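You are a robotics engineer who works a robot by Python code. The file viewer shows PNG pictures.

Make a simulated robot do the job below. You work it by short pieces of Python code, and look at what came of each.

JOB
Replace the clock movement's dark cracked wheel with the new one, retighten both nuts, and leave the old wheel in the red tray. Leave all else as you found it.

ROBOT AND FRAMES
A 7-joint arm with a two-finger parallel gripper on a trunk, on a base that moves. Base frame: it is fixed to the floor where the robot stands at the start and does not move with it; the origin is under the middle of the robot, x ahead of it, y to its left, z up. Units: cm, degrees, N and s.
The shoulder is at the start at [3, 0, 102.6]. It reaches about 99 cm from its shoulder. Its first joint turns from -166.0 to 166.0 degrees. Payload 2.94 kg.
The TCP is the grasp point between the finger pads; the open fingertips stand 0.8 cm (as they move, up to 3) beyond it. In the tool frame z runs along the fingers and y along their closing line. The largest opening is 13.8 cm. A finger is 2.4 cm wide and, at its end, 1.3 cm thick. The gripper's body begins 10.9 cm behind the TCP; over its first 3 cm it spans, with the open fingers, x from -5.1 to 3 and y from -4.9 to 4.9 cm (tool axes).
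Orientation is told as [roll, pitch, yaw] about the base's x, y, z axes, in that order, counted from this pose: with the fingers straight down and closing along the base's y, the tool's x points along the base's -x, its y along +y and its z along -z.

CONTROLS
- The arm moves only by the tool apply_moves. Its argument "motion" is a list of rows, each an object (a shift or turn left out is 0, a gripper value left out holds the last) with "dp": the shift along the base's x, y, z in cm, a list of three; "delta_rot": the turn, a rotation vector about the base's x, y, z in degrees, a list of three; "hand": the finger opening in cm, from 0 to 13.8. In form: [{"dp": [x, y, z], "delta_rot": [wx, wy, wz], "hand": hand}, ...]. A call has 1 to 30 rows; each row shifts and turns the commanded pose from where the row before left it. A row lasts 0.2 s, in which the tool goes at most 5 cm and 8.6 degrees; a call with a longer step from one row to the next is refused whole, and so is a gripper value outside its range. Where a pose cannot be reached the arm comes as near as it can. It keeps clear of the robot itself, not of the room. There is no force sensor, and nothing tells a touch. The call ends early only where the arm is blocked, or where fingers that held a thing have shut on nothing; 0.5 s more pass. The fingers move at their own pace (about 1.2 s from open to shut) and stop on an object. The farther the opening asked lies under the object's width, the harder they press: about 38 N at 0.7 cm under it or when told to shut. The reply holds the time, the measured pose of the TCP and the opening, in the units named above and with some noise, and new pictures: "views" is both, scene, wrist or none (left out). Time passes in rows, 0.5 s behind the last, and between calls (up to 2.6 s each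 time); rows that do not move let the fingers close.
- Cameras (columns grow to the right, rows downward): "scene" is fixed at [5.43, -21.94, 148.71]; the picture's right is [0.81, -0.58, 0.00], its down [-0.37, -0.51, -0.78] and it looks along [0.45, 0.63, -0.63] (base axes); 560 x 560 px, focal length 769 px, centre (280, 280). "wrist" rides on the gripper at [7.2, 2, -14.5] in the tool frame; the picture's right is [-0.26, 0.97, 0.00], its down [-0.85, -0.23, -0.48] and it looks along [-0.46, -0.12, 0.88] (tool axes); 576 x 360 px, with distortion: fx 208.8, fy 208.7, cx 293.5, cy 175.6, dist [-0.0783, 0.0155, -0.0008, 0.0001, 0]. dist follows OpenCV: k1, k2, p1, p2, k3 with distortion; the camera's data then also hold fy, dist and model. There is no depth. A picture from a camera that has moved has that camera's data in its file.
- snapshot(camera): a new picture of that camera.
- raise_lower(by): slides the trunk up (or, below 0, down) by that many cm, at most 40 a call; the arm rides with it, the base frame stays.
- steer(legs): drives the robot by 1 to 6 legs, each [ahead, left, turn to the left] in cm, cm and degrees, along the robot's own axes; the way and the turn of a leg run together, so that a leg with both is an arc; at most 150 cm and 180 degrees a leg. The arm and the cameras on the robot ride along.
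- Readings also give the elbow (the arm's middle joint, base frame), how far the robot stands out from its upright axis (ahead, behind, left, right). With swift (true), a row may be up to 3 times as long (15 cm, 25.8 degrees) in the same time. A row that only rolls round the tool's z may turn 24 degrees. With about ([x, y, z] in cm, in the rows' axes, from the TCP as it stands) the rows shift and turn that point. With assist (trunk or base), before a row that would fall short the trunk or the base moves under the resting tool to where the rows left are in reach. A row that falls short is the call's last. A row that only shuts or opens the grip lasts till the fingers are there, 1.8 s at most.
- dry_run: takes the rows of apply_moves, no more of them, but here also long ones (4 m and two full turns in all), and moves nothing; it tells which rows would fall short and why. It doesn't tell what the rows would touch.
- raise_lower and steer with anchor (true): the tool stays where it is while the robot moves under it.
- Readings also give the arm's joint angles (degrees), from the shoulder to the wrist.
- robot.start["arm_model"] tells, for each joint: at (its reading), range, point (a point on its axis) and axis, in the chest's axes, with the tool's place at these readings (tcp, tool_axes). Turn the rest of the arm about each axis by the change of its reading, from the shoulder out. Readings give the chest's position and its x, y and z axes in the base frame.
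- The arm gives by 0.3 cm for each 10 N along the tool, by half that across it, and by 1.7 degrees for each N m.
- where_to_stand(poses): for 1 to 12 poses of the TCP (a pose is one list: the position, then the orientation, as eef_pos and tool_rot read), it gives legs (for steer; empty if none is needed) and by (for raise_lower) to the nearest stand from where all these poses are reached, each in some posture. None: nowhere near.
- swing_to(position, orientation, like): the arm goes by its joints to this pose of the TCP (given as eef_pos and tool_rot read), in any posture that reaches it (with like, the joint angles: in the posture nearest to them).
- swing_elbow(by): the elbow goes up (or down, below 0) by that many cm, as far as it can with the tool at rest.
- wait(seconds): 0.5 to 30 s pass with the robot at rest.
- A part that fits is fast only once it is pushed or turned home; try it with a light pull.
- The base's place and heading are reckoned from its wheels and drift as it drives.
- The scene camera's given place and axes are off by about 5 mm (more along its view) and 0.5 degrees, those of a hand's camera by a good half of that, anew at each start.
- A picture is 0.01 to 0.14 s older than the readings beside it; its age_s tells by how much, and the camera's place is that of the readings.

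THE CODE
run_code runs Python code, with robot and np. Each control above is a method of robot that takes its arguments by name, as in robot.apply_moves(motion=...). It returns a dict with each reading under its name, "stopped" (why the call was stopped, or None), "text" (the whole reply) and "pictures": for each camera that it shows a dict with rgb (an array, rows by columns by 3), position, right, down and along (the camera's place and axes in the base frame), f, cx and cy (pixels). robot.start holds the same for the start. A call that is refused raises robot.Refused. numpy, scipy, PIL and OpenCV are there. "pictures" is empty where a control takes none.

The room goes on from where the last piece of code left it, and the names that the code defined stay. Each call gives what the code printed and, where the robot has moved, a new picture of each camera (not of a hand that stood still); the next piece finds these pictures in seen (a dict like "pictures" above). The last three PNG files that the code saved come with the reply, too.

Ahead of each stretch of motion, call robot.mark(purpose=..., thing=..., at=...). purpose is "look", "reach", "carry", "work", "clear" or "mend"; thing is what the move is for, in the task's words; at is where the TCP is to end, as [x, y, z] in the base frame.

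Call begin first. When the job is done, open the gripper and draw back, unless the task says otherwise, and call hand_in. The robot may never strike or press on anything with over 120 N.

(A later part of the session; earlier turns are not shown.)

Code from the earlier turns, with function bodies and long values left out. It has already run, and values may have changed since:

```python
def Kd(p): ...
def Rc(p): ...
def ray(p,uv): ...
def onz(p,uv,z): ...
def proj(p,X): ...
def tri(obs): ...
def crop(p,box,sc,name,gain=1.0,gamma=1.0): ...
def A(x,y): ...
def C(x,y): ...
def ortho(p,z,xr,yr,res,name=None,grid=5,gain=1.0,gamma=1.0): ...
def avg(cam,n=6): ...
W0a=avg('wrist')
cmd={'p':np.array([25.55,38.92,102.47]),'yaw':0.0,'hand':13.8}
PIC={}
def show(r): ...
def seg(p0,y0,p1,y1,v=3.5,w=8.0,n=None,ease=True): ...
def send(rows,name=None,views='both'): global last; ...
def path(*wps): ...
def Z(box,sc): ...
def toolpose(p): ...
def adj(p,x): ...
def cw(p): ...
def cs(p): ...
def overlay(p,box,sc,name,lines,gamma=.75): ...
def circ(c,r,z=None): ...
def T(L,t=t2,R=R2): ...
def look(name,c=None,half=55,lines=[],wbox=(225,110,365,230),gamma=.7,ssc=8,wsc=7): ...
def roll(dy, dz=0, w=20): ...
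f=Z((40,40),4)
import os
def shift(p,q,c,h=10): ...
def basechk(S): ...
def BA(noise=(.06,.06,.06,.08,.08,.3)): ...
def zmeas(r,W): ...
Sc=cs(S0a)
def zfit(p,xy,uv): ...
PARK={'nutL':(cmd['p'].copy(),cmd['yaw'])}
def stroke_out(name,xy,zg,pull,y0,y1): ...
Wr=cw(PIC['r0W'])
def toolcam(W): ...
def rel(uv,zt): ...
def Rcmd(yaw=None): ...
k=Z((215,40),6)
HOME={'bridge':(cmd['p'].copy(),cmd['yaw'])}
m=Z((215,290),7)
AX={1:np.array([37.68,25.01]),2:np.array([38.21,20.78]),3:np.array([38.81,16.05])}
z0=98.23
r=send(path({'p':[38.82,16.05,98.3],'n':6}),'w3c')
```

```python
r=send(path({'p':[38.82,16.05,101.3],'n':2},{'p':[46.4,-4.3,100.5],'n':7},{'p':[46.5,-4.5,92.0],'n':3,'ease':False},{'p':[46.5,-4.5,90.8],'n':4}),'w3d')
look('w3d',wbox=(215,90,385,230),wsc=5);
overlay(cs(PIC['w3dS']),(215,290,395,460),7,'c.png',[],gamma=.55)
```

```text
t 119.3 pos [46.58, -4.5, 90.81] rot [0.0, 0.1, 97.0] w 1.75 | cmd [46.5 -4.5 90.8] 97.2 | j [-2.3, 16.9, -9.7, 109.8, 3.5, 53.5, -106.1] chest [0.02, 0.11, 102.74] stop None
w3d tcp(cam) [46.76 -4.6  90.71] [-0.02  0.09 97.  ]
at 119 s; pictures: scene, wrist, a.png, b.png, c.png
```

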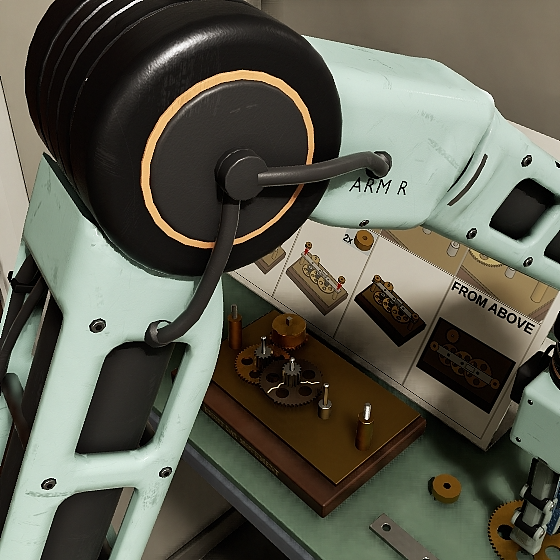

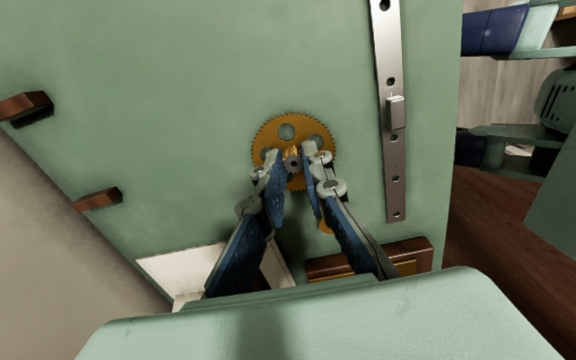

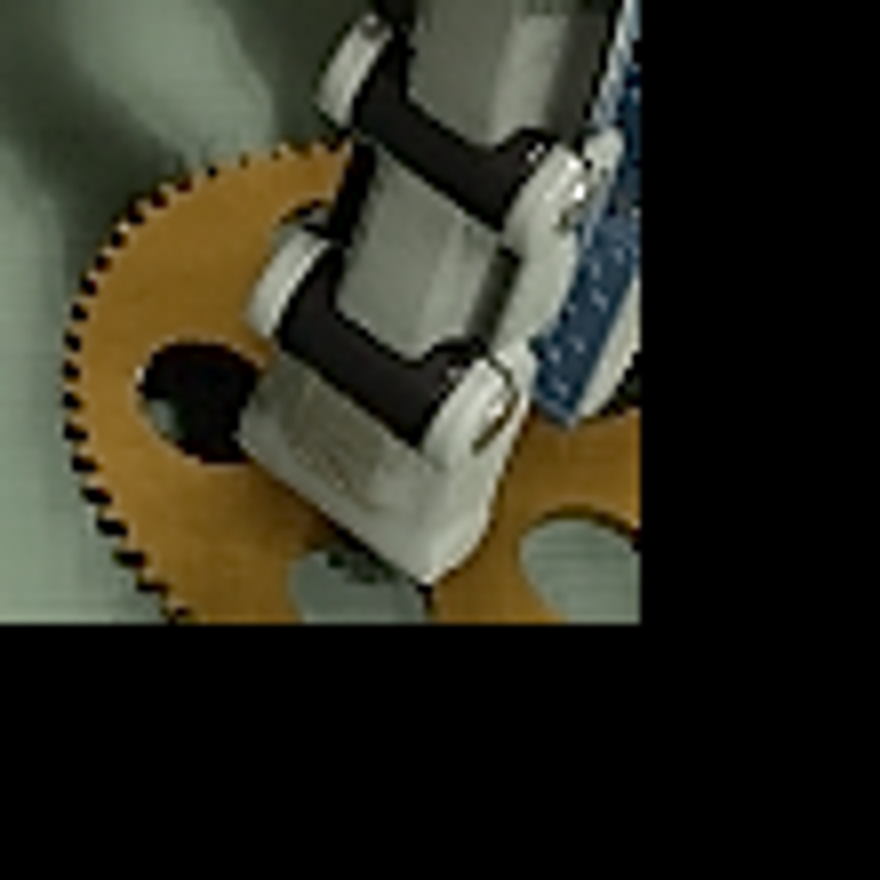

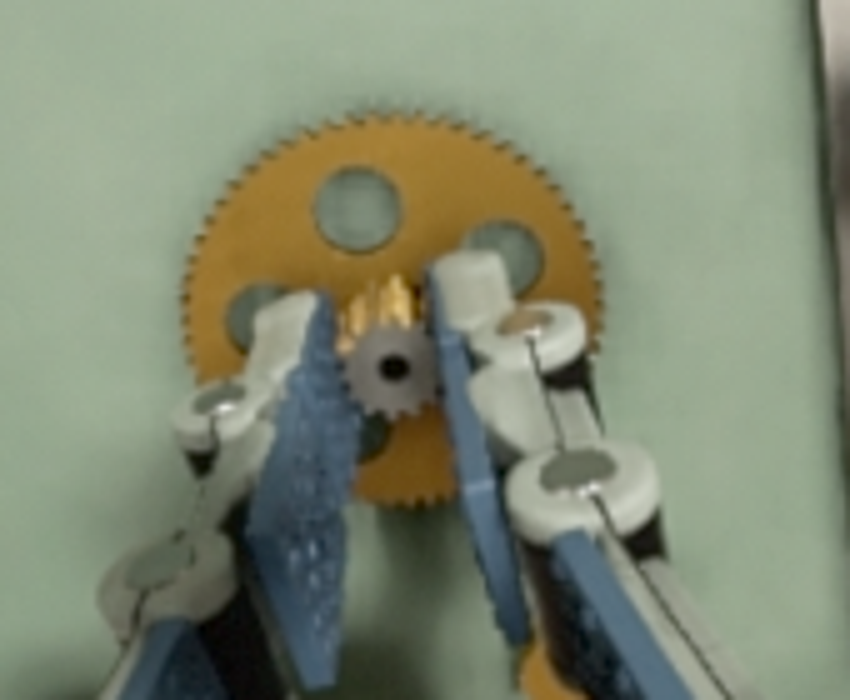

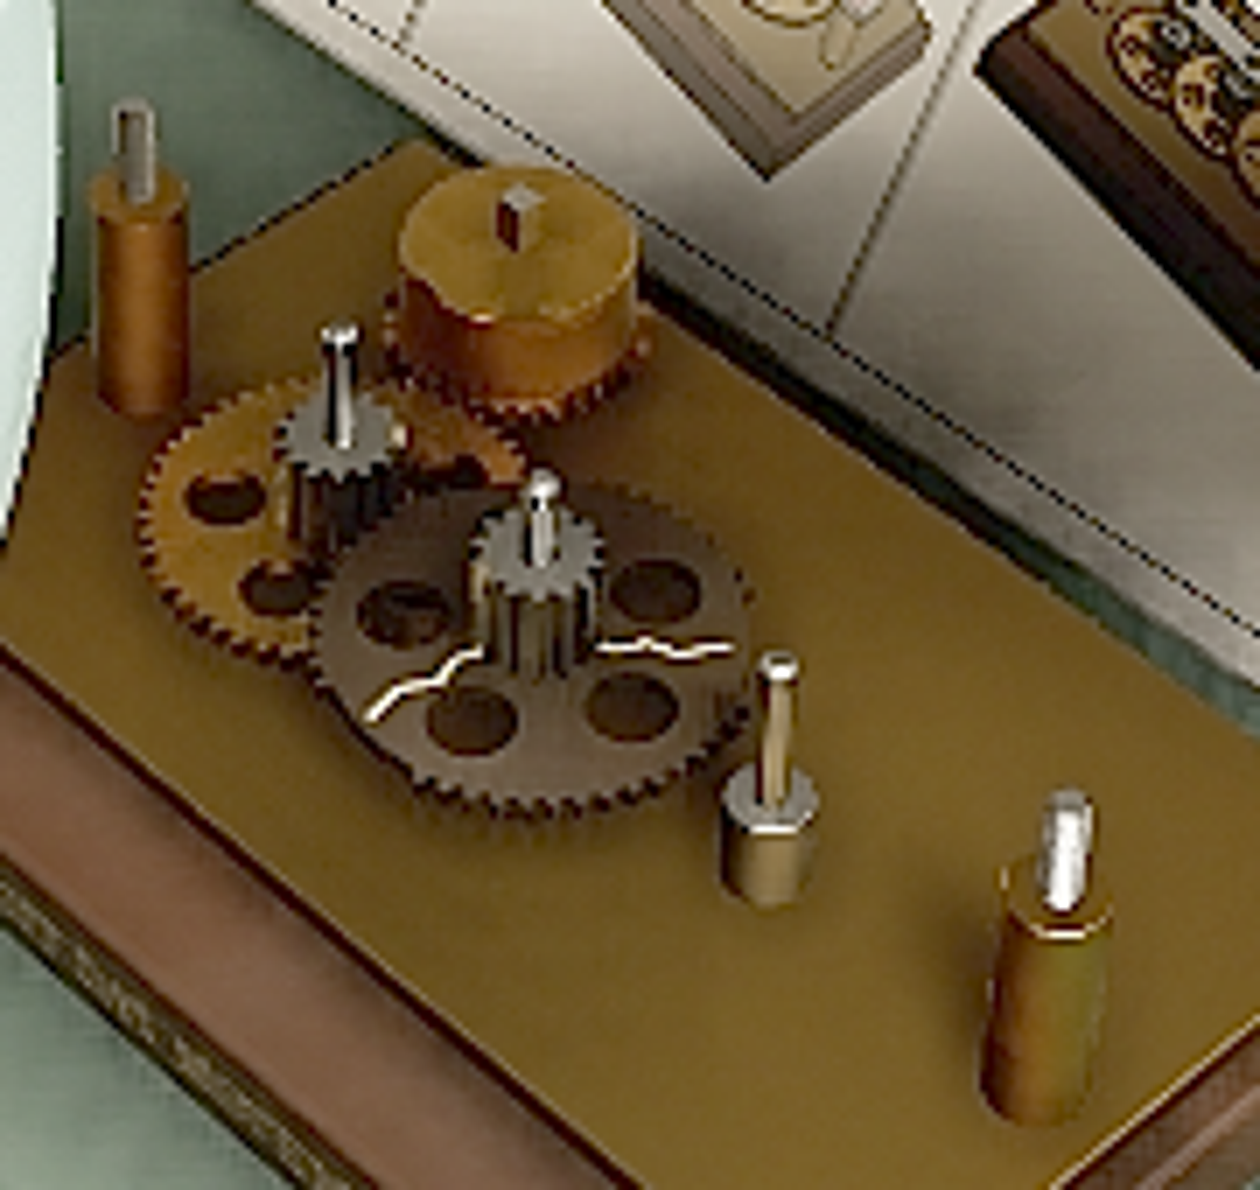

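```python
PARK['w3']=(cmd['p'].copy(),cmd['yaw'])
robot.mark(purpose='clear',thing='big wheel',at=[46.5,-4.5,99])
r=send(path({'hand':3.8}),'w3e')
print(shift(PIC['w3dW'],r['pictures']['wrist'],(286,128),12),shift(PIC['w3dS'],r['pictures']['scene'],(496,535),10))
r=send(path({'p':[46.5,-4.5,93.3],'n':1},{'p':[45.5,-2.5,99.5],'n':2}),'w3f',views='none')
robot.mark(purpose='reach',thing='cracked wheel',at=[38.2,20.73,94.5])
r=send(path({'p':[42.5,7,100.6],'n':3},{'p':[38.2,20.73,99.8],'n':5},{'p':[38.2,20.73,98.3],'n':2}),'w2a')
look('w2a',c=[38.2,20.7,93],wbox=(215,40,385,230),wsc=6);
```

```text
t 119.8 pos [46.59, -4.5, 90.81] rot [0.0, 0.1, 97.1] w 3.76 | cmd [46.5 -4.5 90.8] 97.2 | j [-2.3, 17.0, -9.7, 109.8, 3.5, 53.5, -106.1] chest [0.02, 0.11, 102.74] stop None
[ 0.21 -0.16  0.86] [-1.79  0.98  0.64]
t 120.9 pos [45.5, -2.43, 99.68] rot [-0.1, 0.2, 97.1] w 3.76 | cmd [45.5 -2.5 99.5] 97.2 | j [-4.3, 9.1, -8.6, 104.6, 1.4, 66.3, -101.8] chest [0.04, 0.11, 102.74] stop None
t 123.2 pos [38.28, 20.66, 98.28] rot [0.1, 0.0, 97.0] w 3.76 | cmd [38.2  20.73 98.3 ] 97.2 | j [-23.9, 7.3, 7.1, 109.1, -1.0, 63.7, -65.6] chest [0.02, 0.11, 102.74] stop None
w2a tcp(cam) [38.37 20.64 98.2 ] [ 0.08  0.04 97.  ]
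at 123 s; pictures: scene, wrist, a.png, b.png
```

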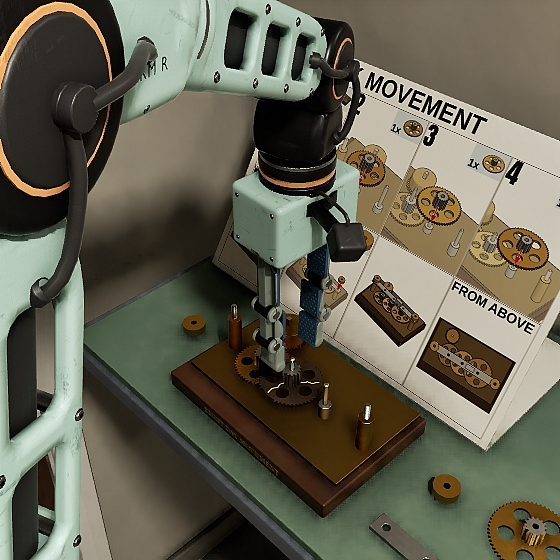

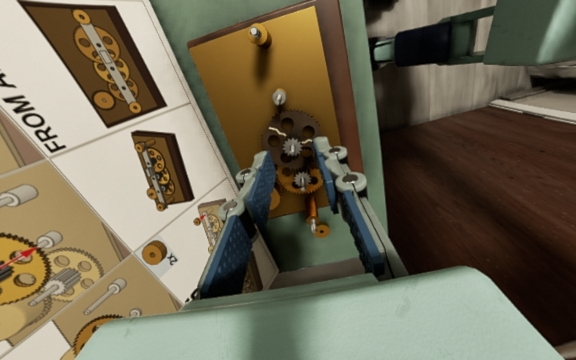

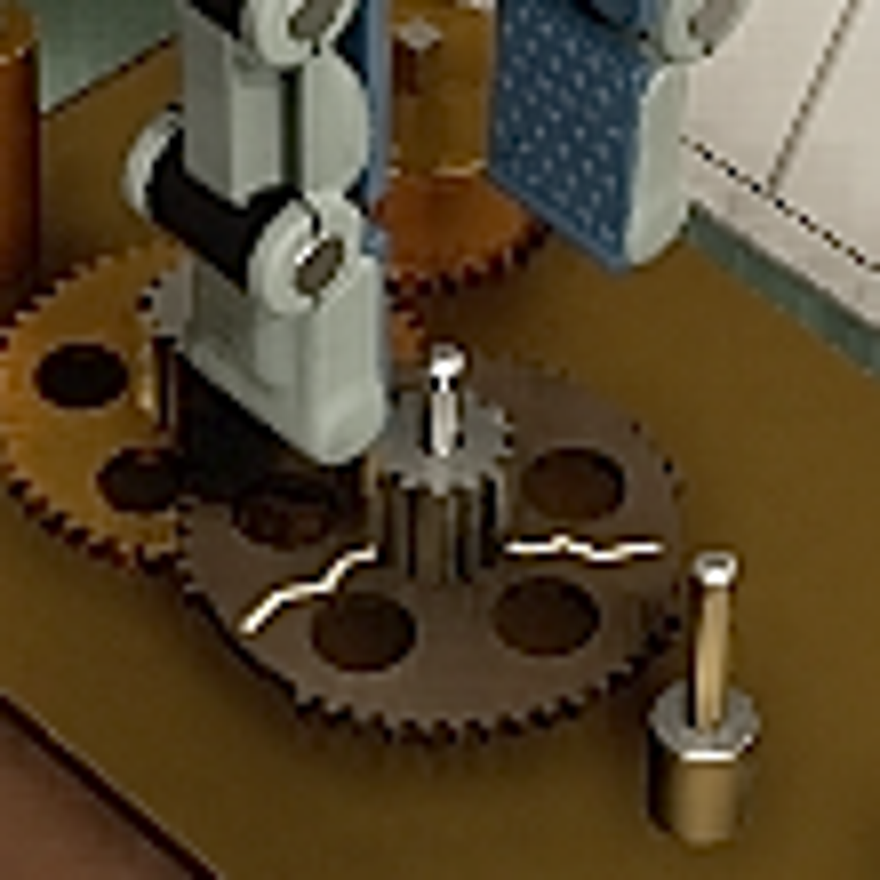

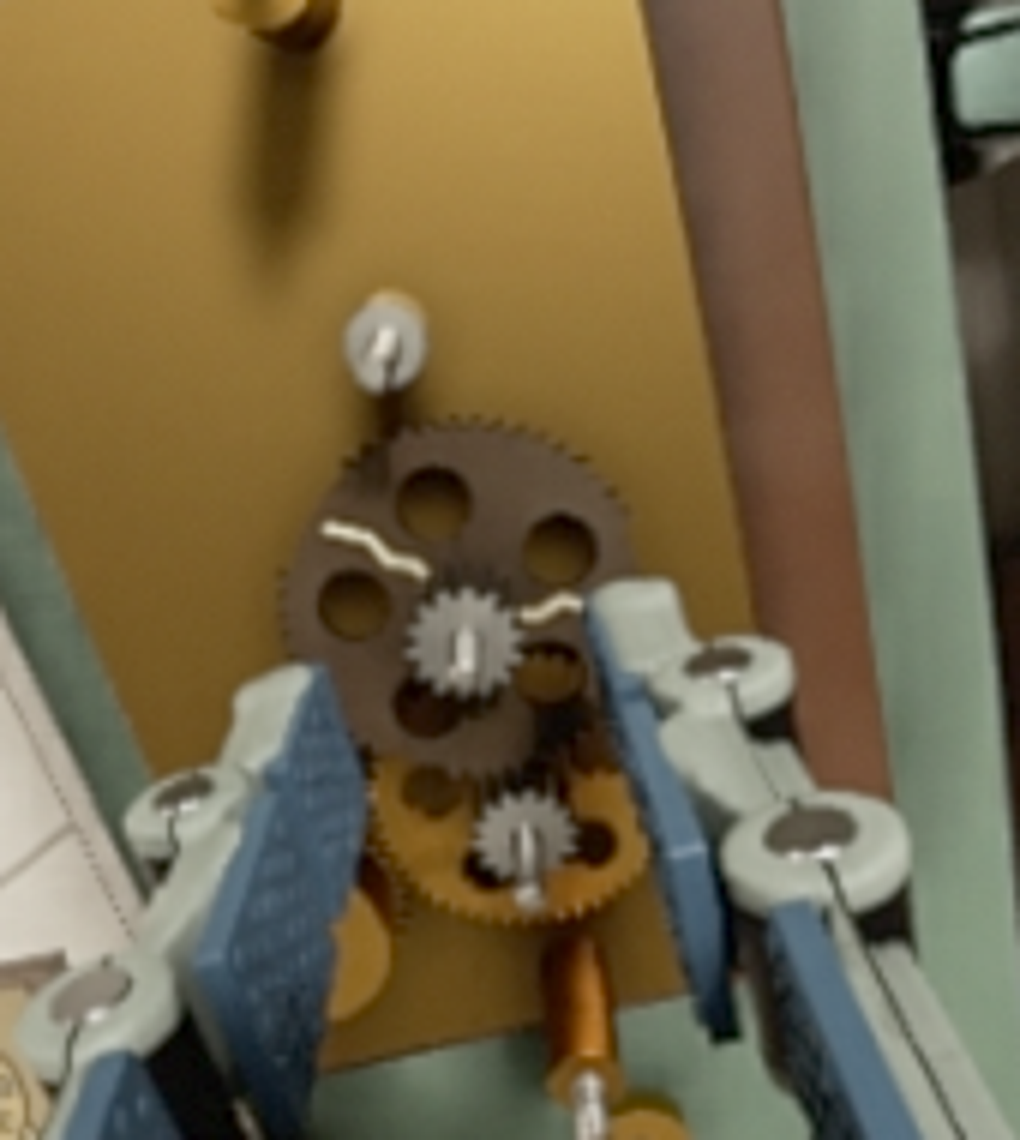

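```python
q=rel(k(465,642),98.24-93.07);dxy=(Rcmd(97)@q)[:2];print(q,dxy)
xy2=cmd['p'][:2]+dxy
r=send(path({'p':[xy2[0],xy2[1],94.5],'v':1.3},{'hand':0.9}),'w2b')
look('w2b',c=[38.2,20.7,93],wbox=(215,40,385,230),wsc=5);os.rename('b.png','c.png')
HOME['w2']=(cmd['p'].copy(),cmd['yaw'])
assert 1.6<r['width']<1.95
robot.mark(purpose='carry',thing='cracked wheel',at=[42.5,-25.5,91])
r=send(path({'p':[xy2[0],xy2[1],98.3],'n':7}),'w2c')
look('w2c',c=[38.2,20.7,93],wbox=(215,40,385,230),wsc=5);basechk(PIC['w2cS'])
```

```text
[ 0.07 -0.08  5.17] [ 0.09 -0.06]
t 125.1 pos [38.28, 20.72, 94.56] rot [0.0, 0.0, 97.1] w 1.76 | cmd [38.29 20.67 94.5 ] 97.2 | j [-23.8, 9.8, 7.2, 112.5, -1.5, 57.8, -65.4] chest [0.01, 0.11, 102.74] stop None
w2b tcp(cam) [38.39 20.62 94.51] [ 0.03  0.01 97.03]
t 126.8 pos [38.27, 20.63, 98.34] rot [0.0, 0.0, 97.0] w 1.76 | cmd [38.29 20.67 98.3 ] 97.2 | j [-23.5, 7.4, 7.3, 108.9, -1.1, 63.9, -65.7] chest [0.02, 0.11, 102.74] stop None
w2c tcp(cam) [38.36 20.66 98.33] [-0.06  0.02 96.98]
bFR [ 0.33 -0.5   0.99]; nutR [ 3.75 -2.35  0.12]; piv3 [-0.21 -0.05  0.34]; piv1 None; pBR [-0.82 -0.39  0.98]; key None; bFL [-0.57  0.34  0.99];
at 127 s; pictures: scene, wrist, c.png, a.png, b.png
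```

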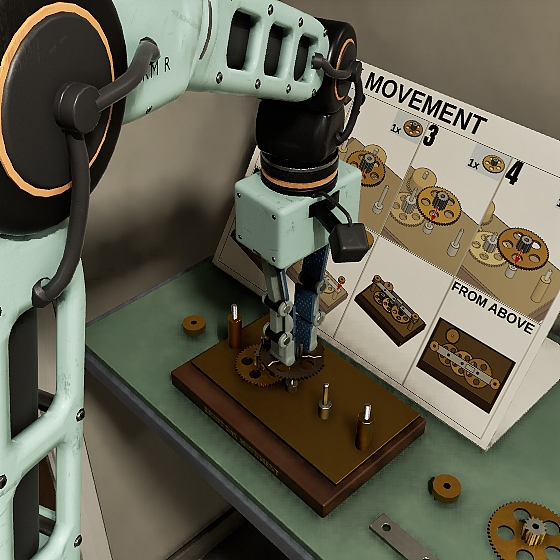

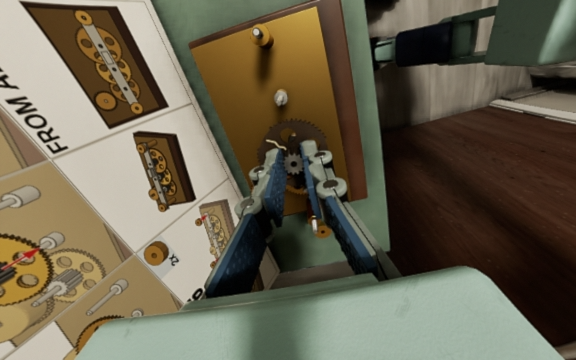

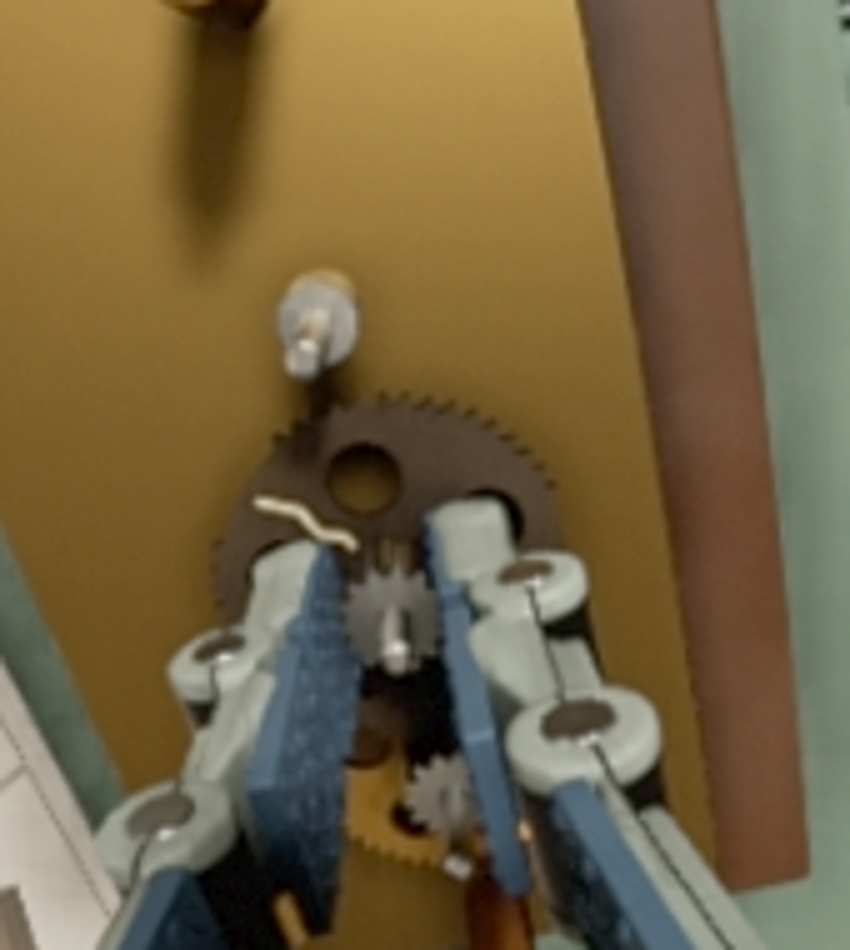

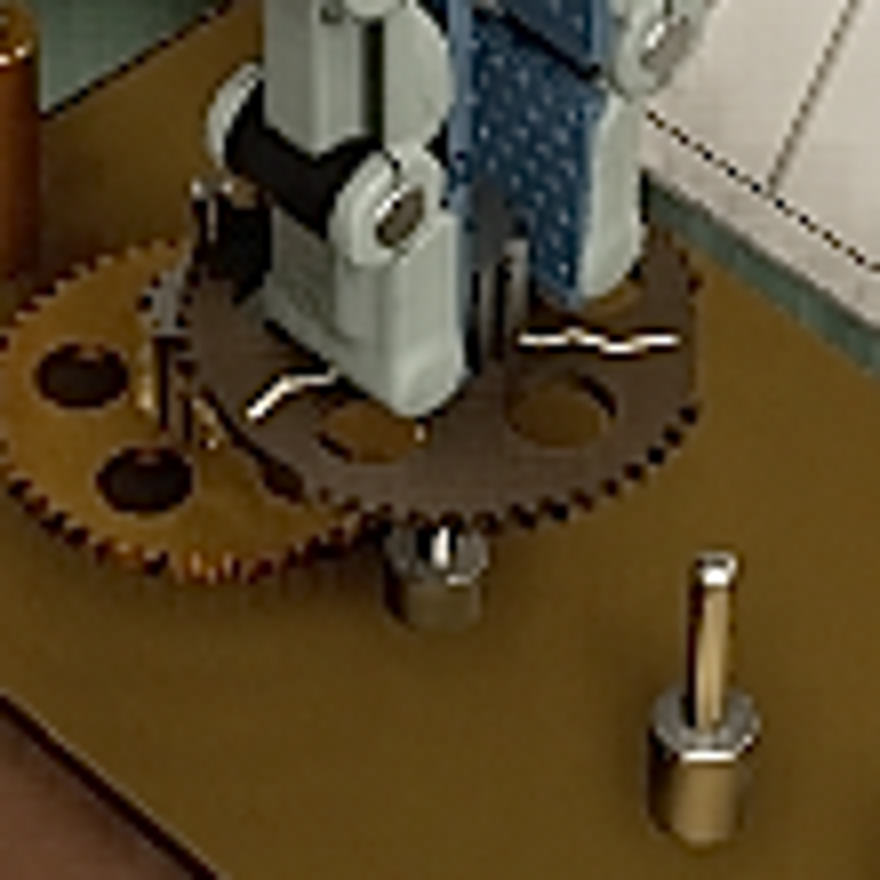

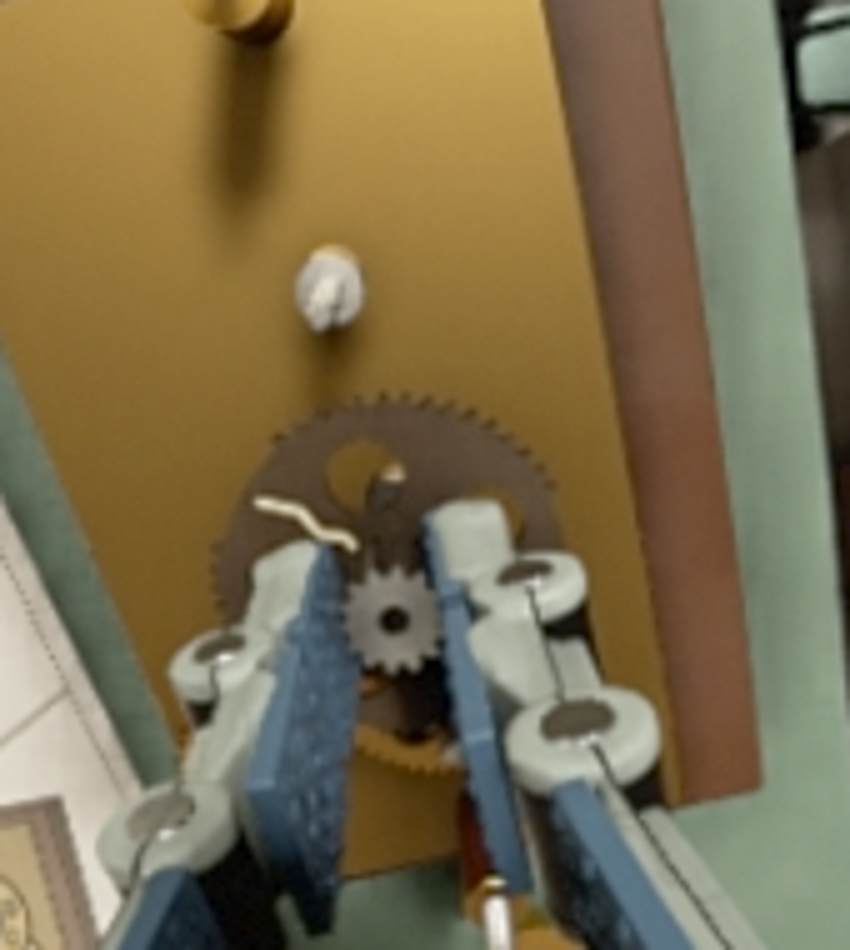

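```python
rows=path({'p':[xy2[0],xy2[1],101.3],'n':2},{'p':[42.3,-24.8,100.3],'n':13},{'p':[42.3,-25,97.5],'n':2})
print(robot.dry_run(motion=rows)['text'])
r=send(rows,'t0')
W=r['pictures']['wrist'];crop(W,(0,0,576,360),2.5,'a.png',gamma=.7)
```

```text
every row is in reach
t 130.5 pos [42.42, -25.1, 97.6] rot [0.0, 0.0, 97.0] w 1.76 | cmd [ 42.3 -25.   97.5] 97.2 | j [12.7, 17.7, -24.2, 98.1, 7.8, 65.9, -136.2] chest [0.02, 0.11, 102.68] stop None
at 131 s; pictures: scene, wrist, a.png
```

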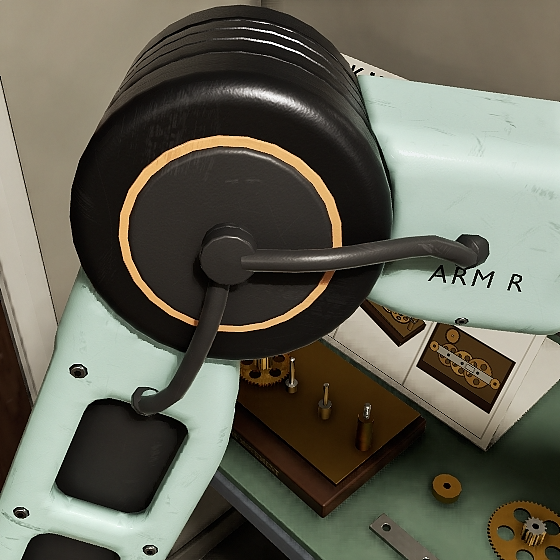

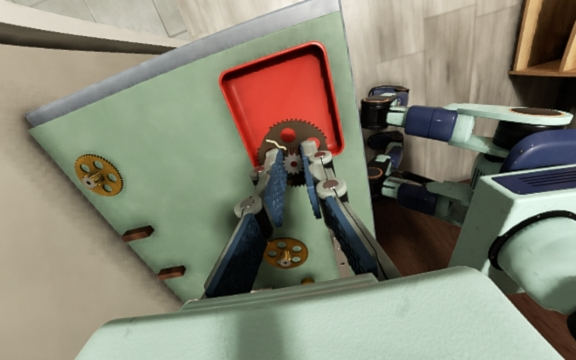

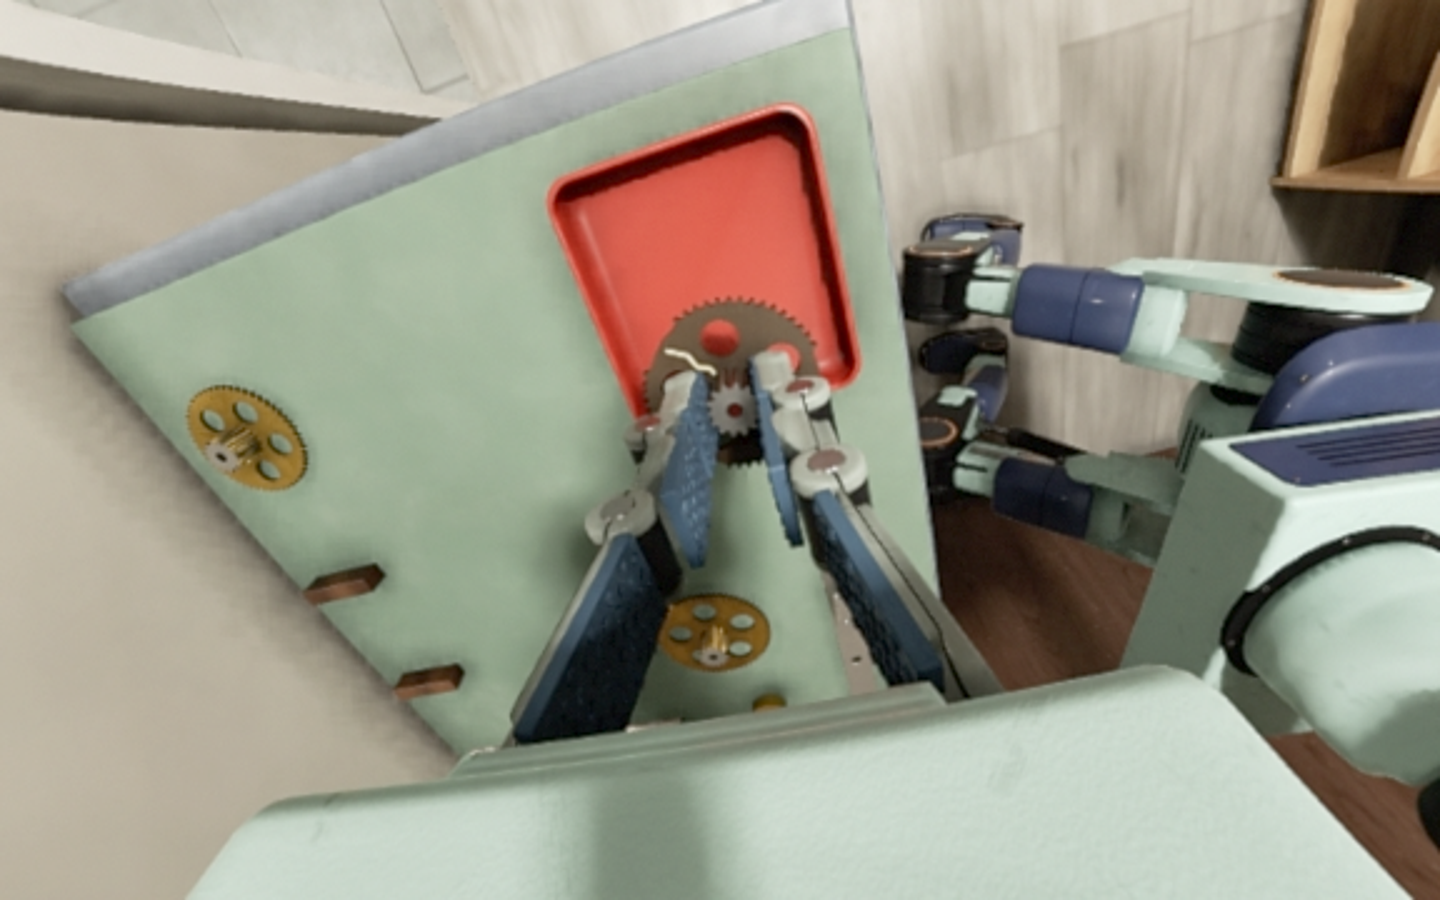

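```python
Wt=cw(PIC['t0']['pictures']['wrist']);Wu=cw(PIC['u1W'])
print('rim corner',tri([(Wt,C(552,185)),(Wr,(528,220))]),tri([(Wt,C(803,105)),(Wr,(487,256))]),tri([(Wt,C(857,382)),(Wr,(441,239))]))
for z in (89.5,90): print([onz(Wt,C(*u),z) for u in [(541,182),(808,95),(864,385)]])
print('wheel disc',onz(Wt,C(247,438),87.6),onz(Wu,f(161,1029),87.6),tri([(Wt,C(247,438)),(Wu,f(161,1029))]))
print('pinion',onz(Wt,C(221,456),89.3),tri([(Wt,C(221,456)),(Wu,f(134,1060))]))
E=np.array([onz(Wt,C(*u),87.3) for u in [(72,326),(250,527),(455,752)]]);print('back edge',E)
print('big wheel', tri([(Wt,C(712,657)),(Sc,(533.5,526))]))
ortho(Wt,87.3,(33,85),(-40,10),20,'a.png',gamma=.8)
crop(Wt,(10,90,190,310),5,'b.png',gamma=1.2)
```

```text
rim corner (array([ 48.23, -32.76,  89.32]), [0.33, 0.33]) (array([ 38.49, -34.09,  89.44]), [0.04, 0.04]) (array([ 36.67, -22.4 ,  88.86]), [0.2, 0.2])
[array([ 48.92, -32.97,  89.5 ]), array([ 38.33, -34.4 ,  89.5 ]), array([ 36.68, -22.52,  89.5 ])]
[array([ 48.75, -32.96,  90.  ]), array([ 38.4 , -34.35,  90.  ]), array([ 36.79, -22.74,  90.  ])]
wheel disc [ 70.1 -23.5  87.6] [ 70.22 -22.27  87.6 ] (array([ 70.91, -23.25,  87.06]), [0.11, 0.11])
pinion [ 70.27 -23.34  89.3 ] (array([ 70.89, -23.15,  88.9 ]), [0.06, 0.06])
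back edge [[ 76.25 -30.86  87.3 ]
 [ 74.16 -17.51  87.3 ]
 [ 70.86   7.06  87.3 ]]
big wheel (array([46.88, -4.09, 88.69]), [0.02, 0.02])
at 131 s; pictures: a.png, b.png
```

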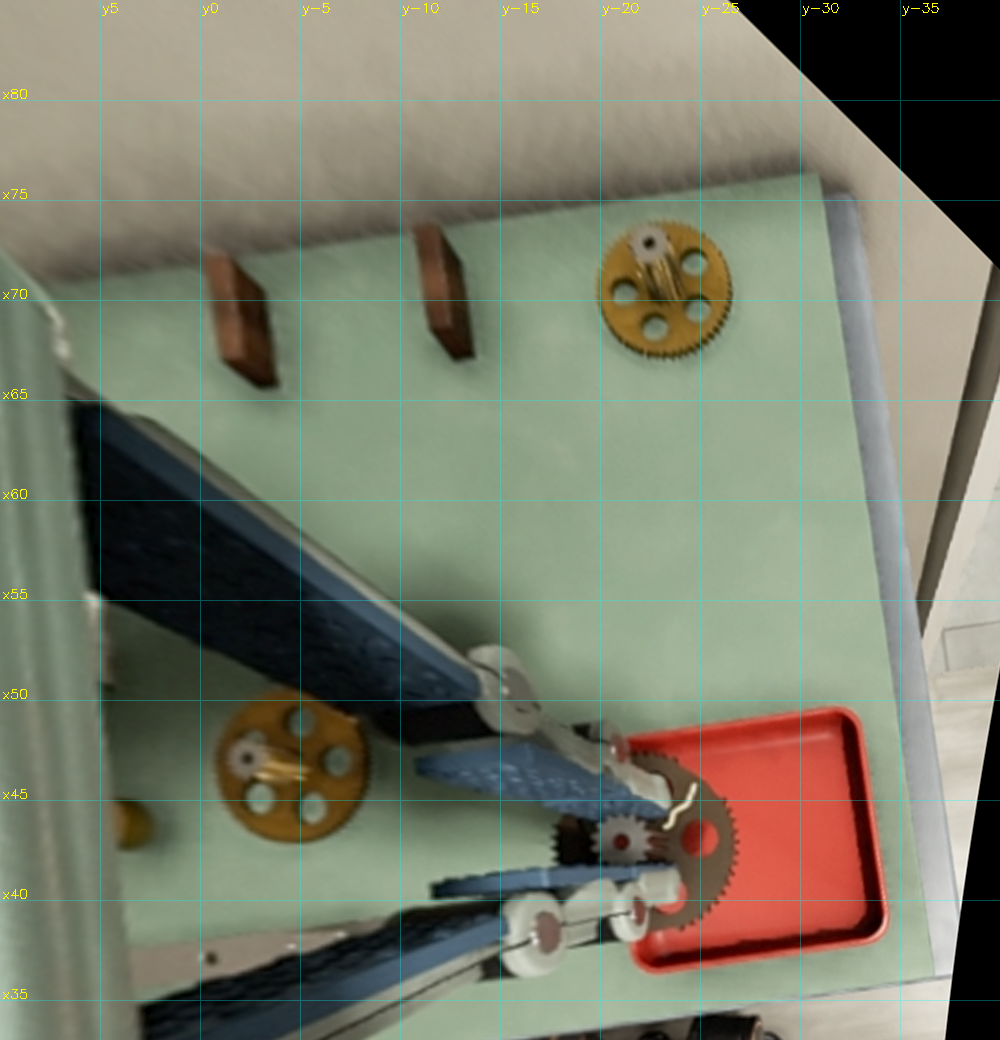

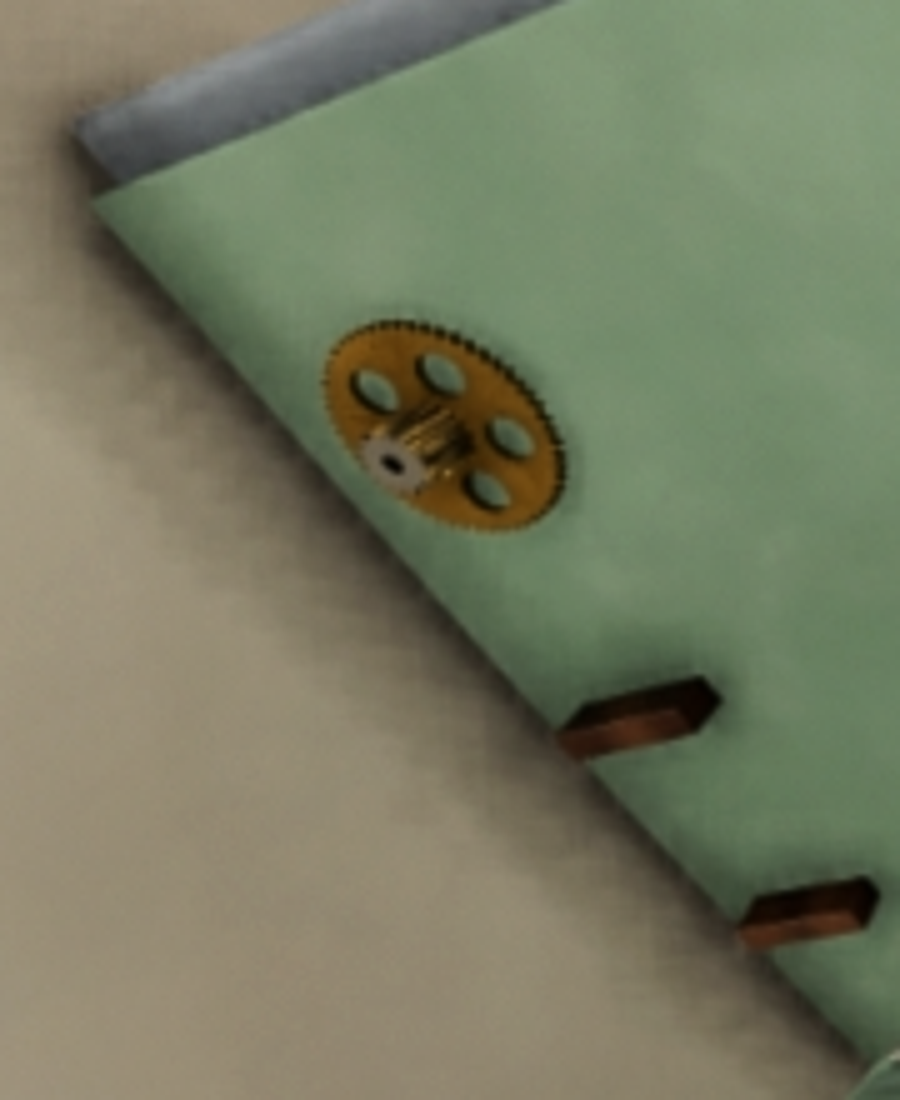

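```python
print('threshold',[onz(Wt,C(*u),0) for u in [(438,0),(478,95)]])
robot.mark(purpose='carry',thing='cracked wheel',at=[42.75,-27.7,90.9])
r=send(path({'p':[42.75,-27.6,94.5],'n':2},{'p':[42.75,-27.7,91.8],'n':2},{'p':[42.75,-27.7,90.75],'n':4}),'t1')
look('t1',wbox=(185,60,405,240),wsc=5)
crop(PIC['r0W'],(376,0,576,360),3.5,'a.png',gamma=1)
crop(W0a,(0,160,200,360),5,'c.png',gamma=1)
```

```text
threshold [array([ 88.54, -66.78,   0.  ]), array([ 86.31, -51.47,   0.  ])]
t 132.3 pos [42.73, -27.72, 91.16] rot [0.0, 0.1, 97.1] w 1.76 | cmd [ 42.75 -27.7   90.75] 97.2 | j [16.9, 24.5, -22.9, 99.6, 11.0, 58.0, -140.9] chest [-0.03, 0.14, 102.7] stop None
t1 tcp(cam) [ 42.83 -27.85  91.15] [-0.07  0.09 96.97]
at 132 s; pictures: scene, wrist, b.png, a.png, c.png
```

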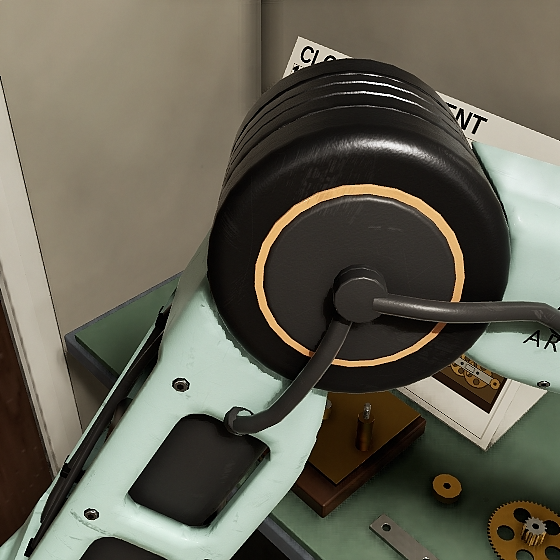

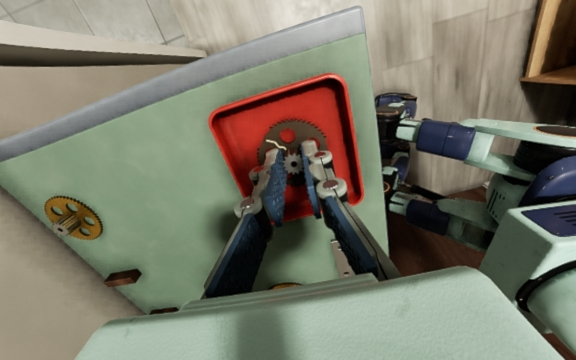

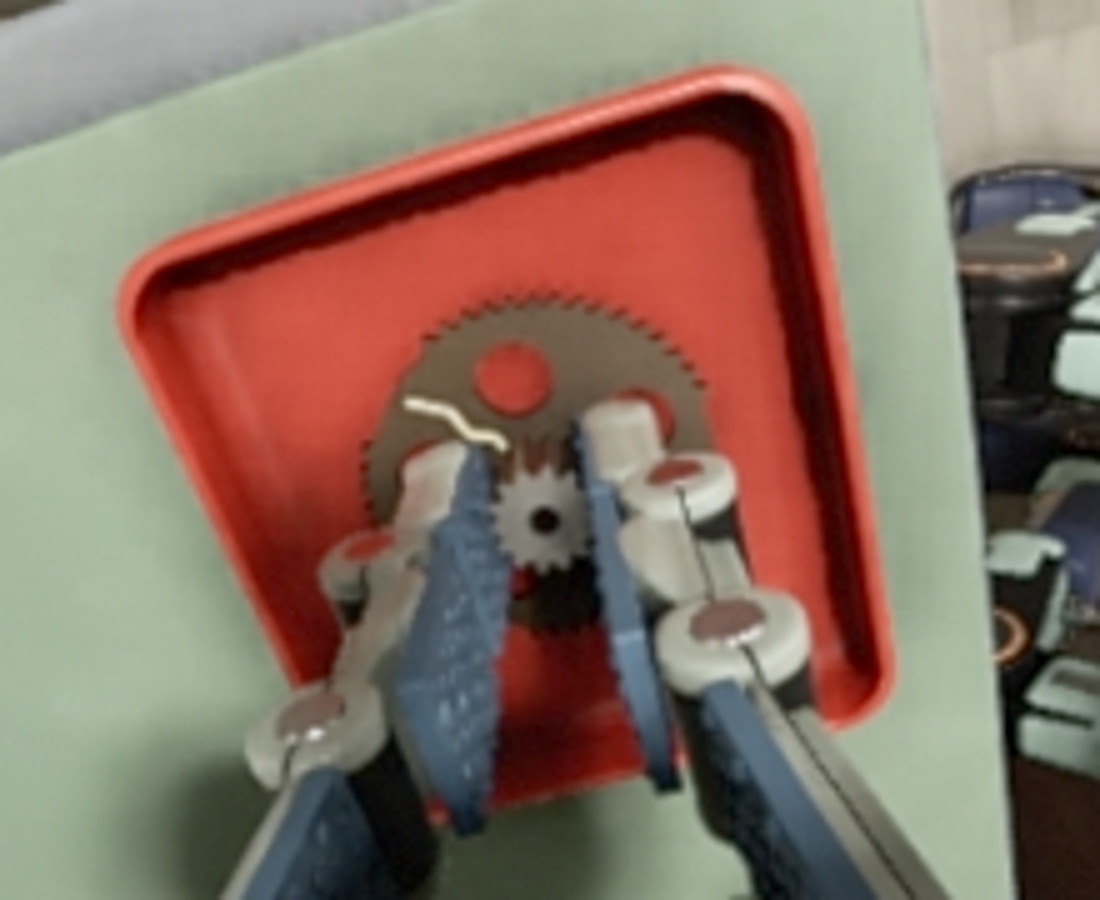

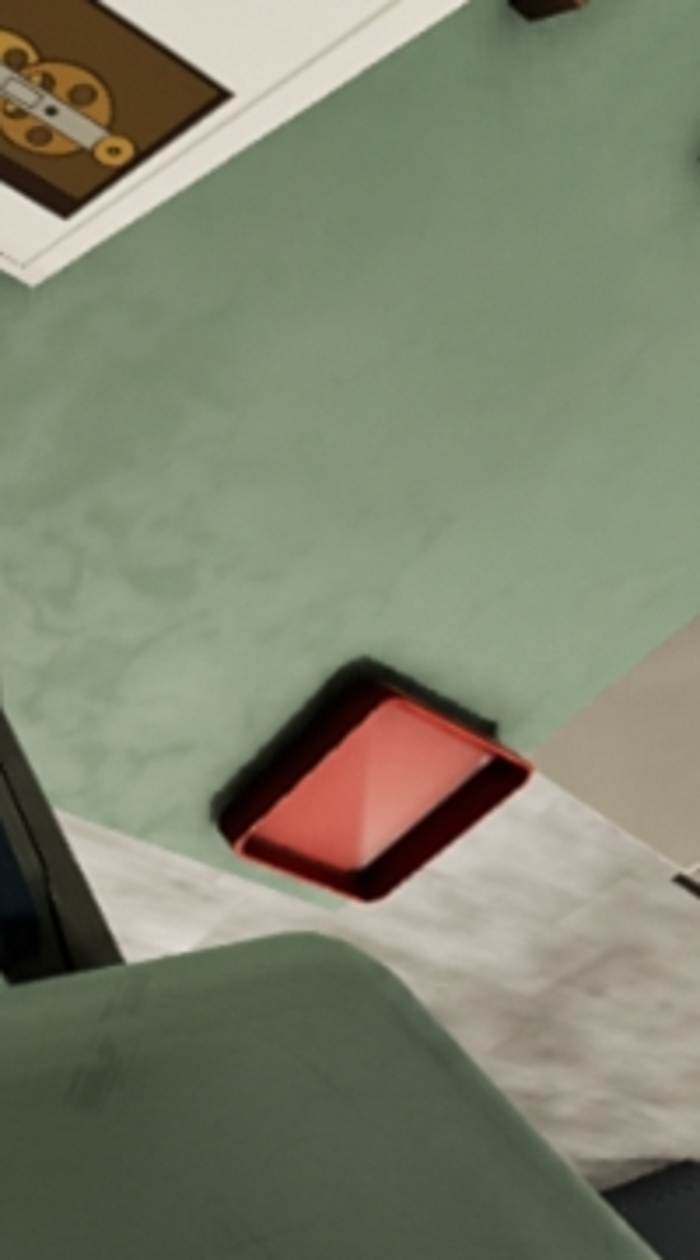

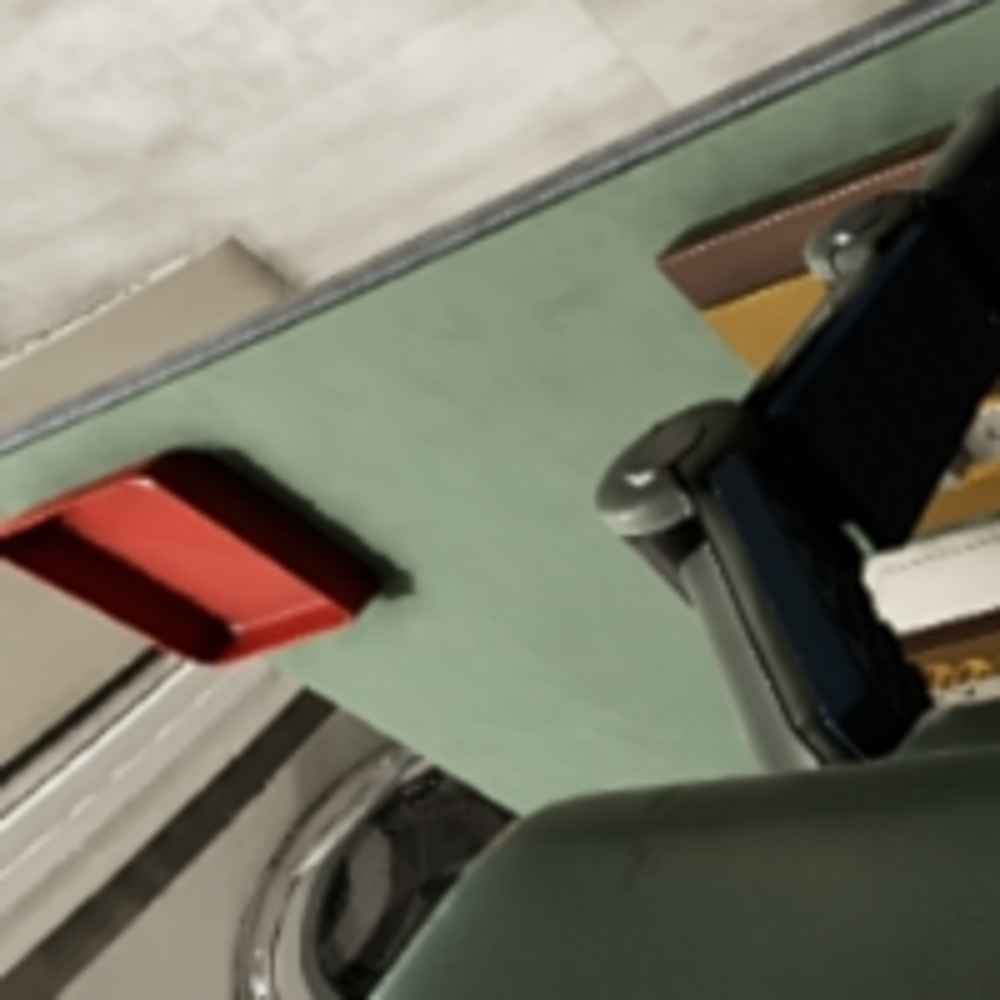

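```python
robot.mark(purpose='clear',thing='cracked wheel',at=[42.75,-27.7,97])
r=send([{'dp':[0,0,.3]},{'hand':3.8}],'t2')
crop(PIC['t1W'],(100,0,260,90),9,'a.png',gamma=1.3)
crop(Wt,(100,0,260,90),9,'b.png',gamma=1.3)
```

```text
t 133.2 pos [42.75, -27.72, 91.11] rot [0.0, 0.1, 97.1] w 3.75 | cmd [ 42.75 -27.7   91.05] 97.2 | j [16.9, 24.4, -22.9, 99.8, 10.9, 57.9, -140.9] chest [0.02, 0.11, 102.68] stop None
at 133 s; pictures: scene, wrist, a.png, b.png
```

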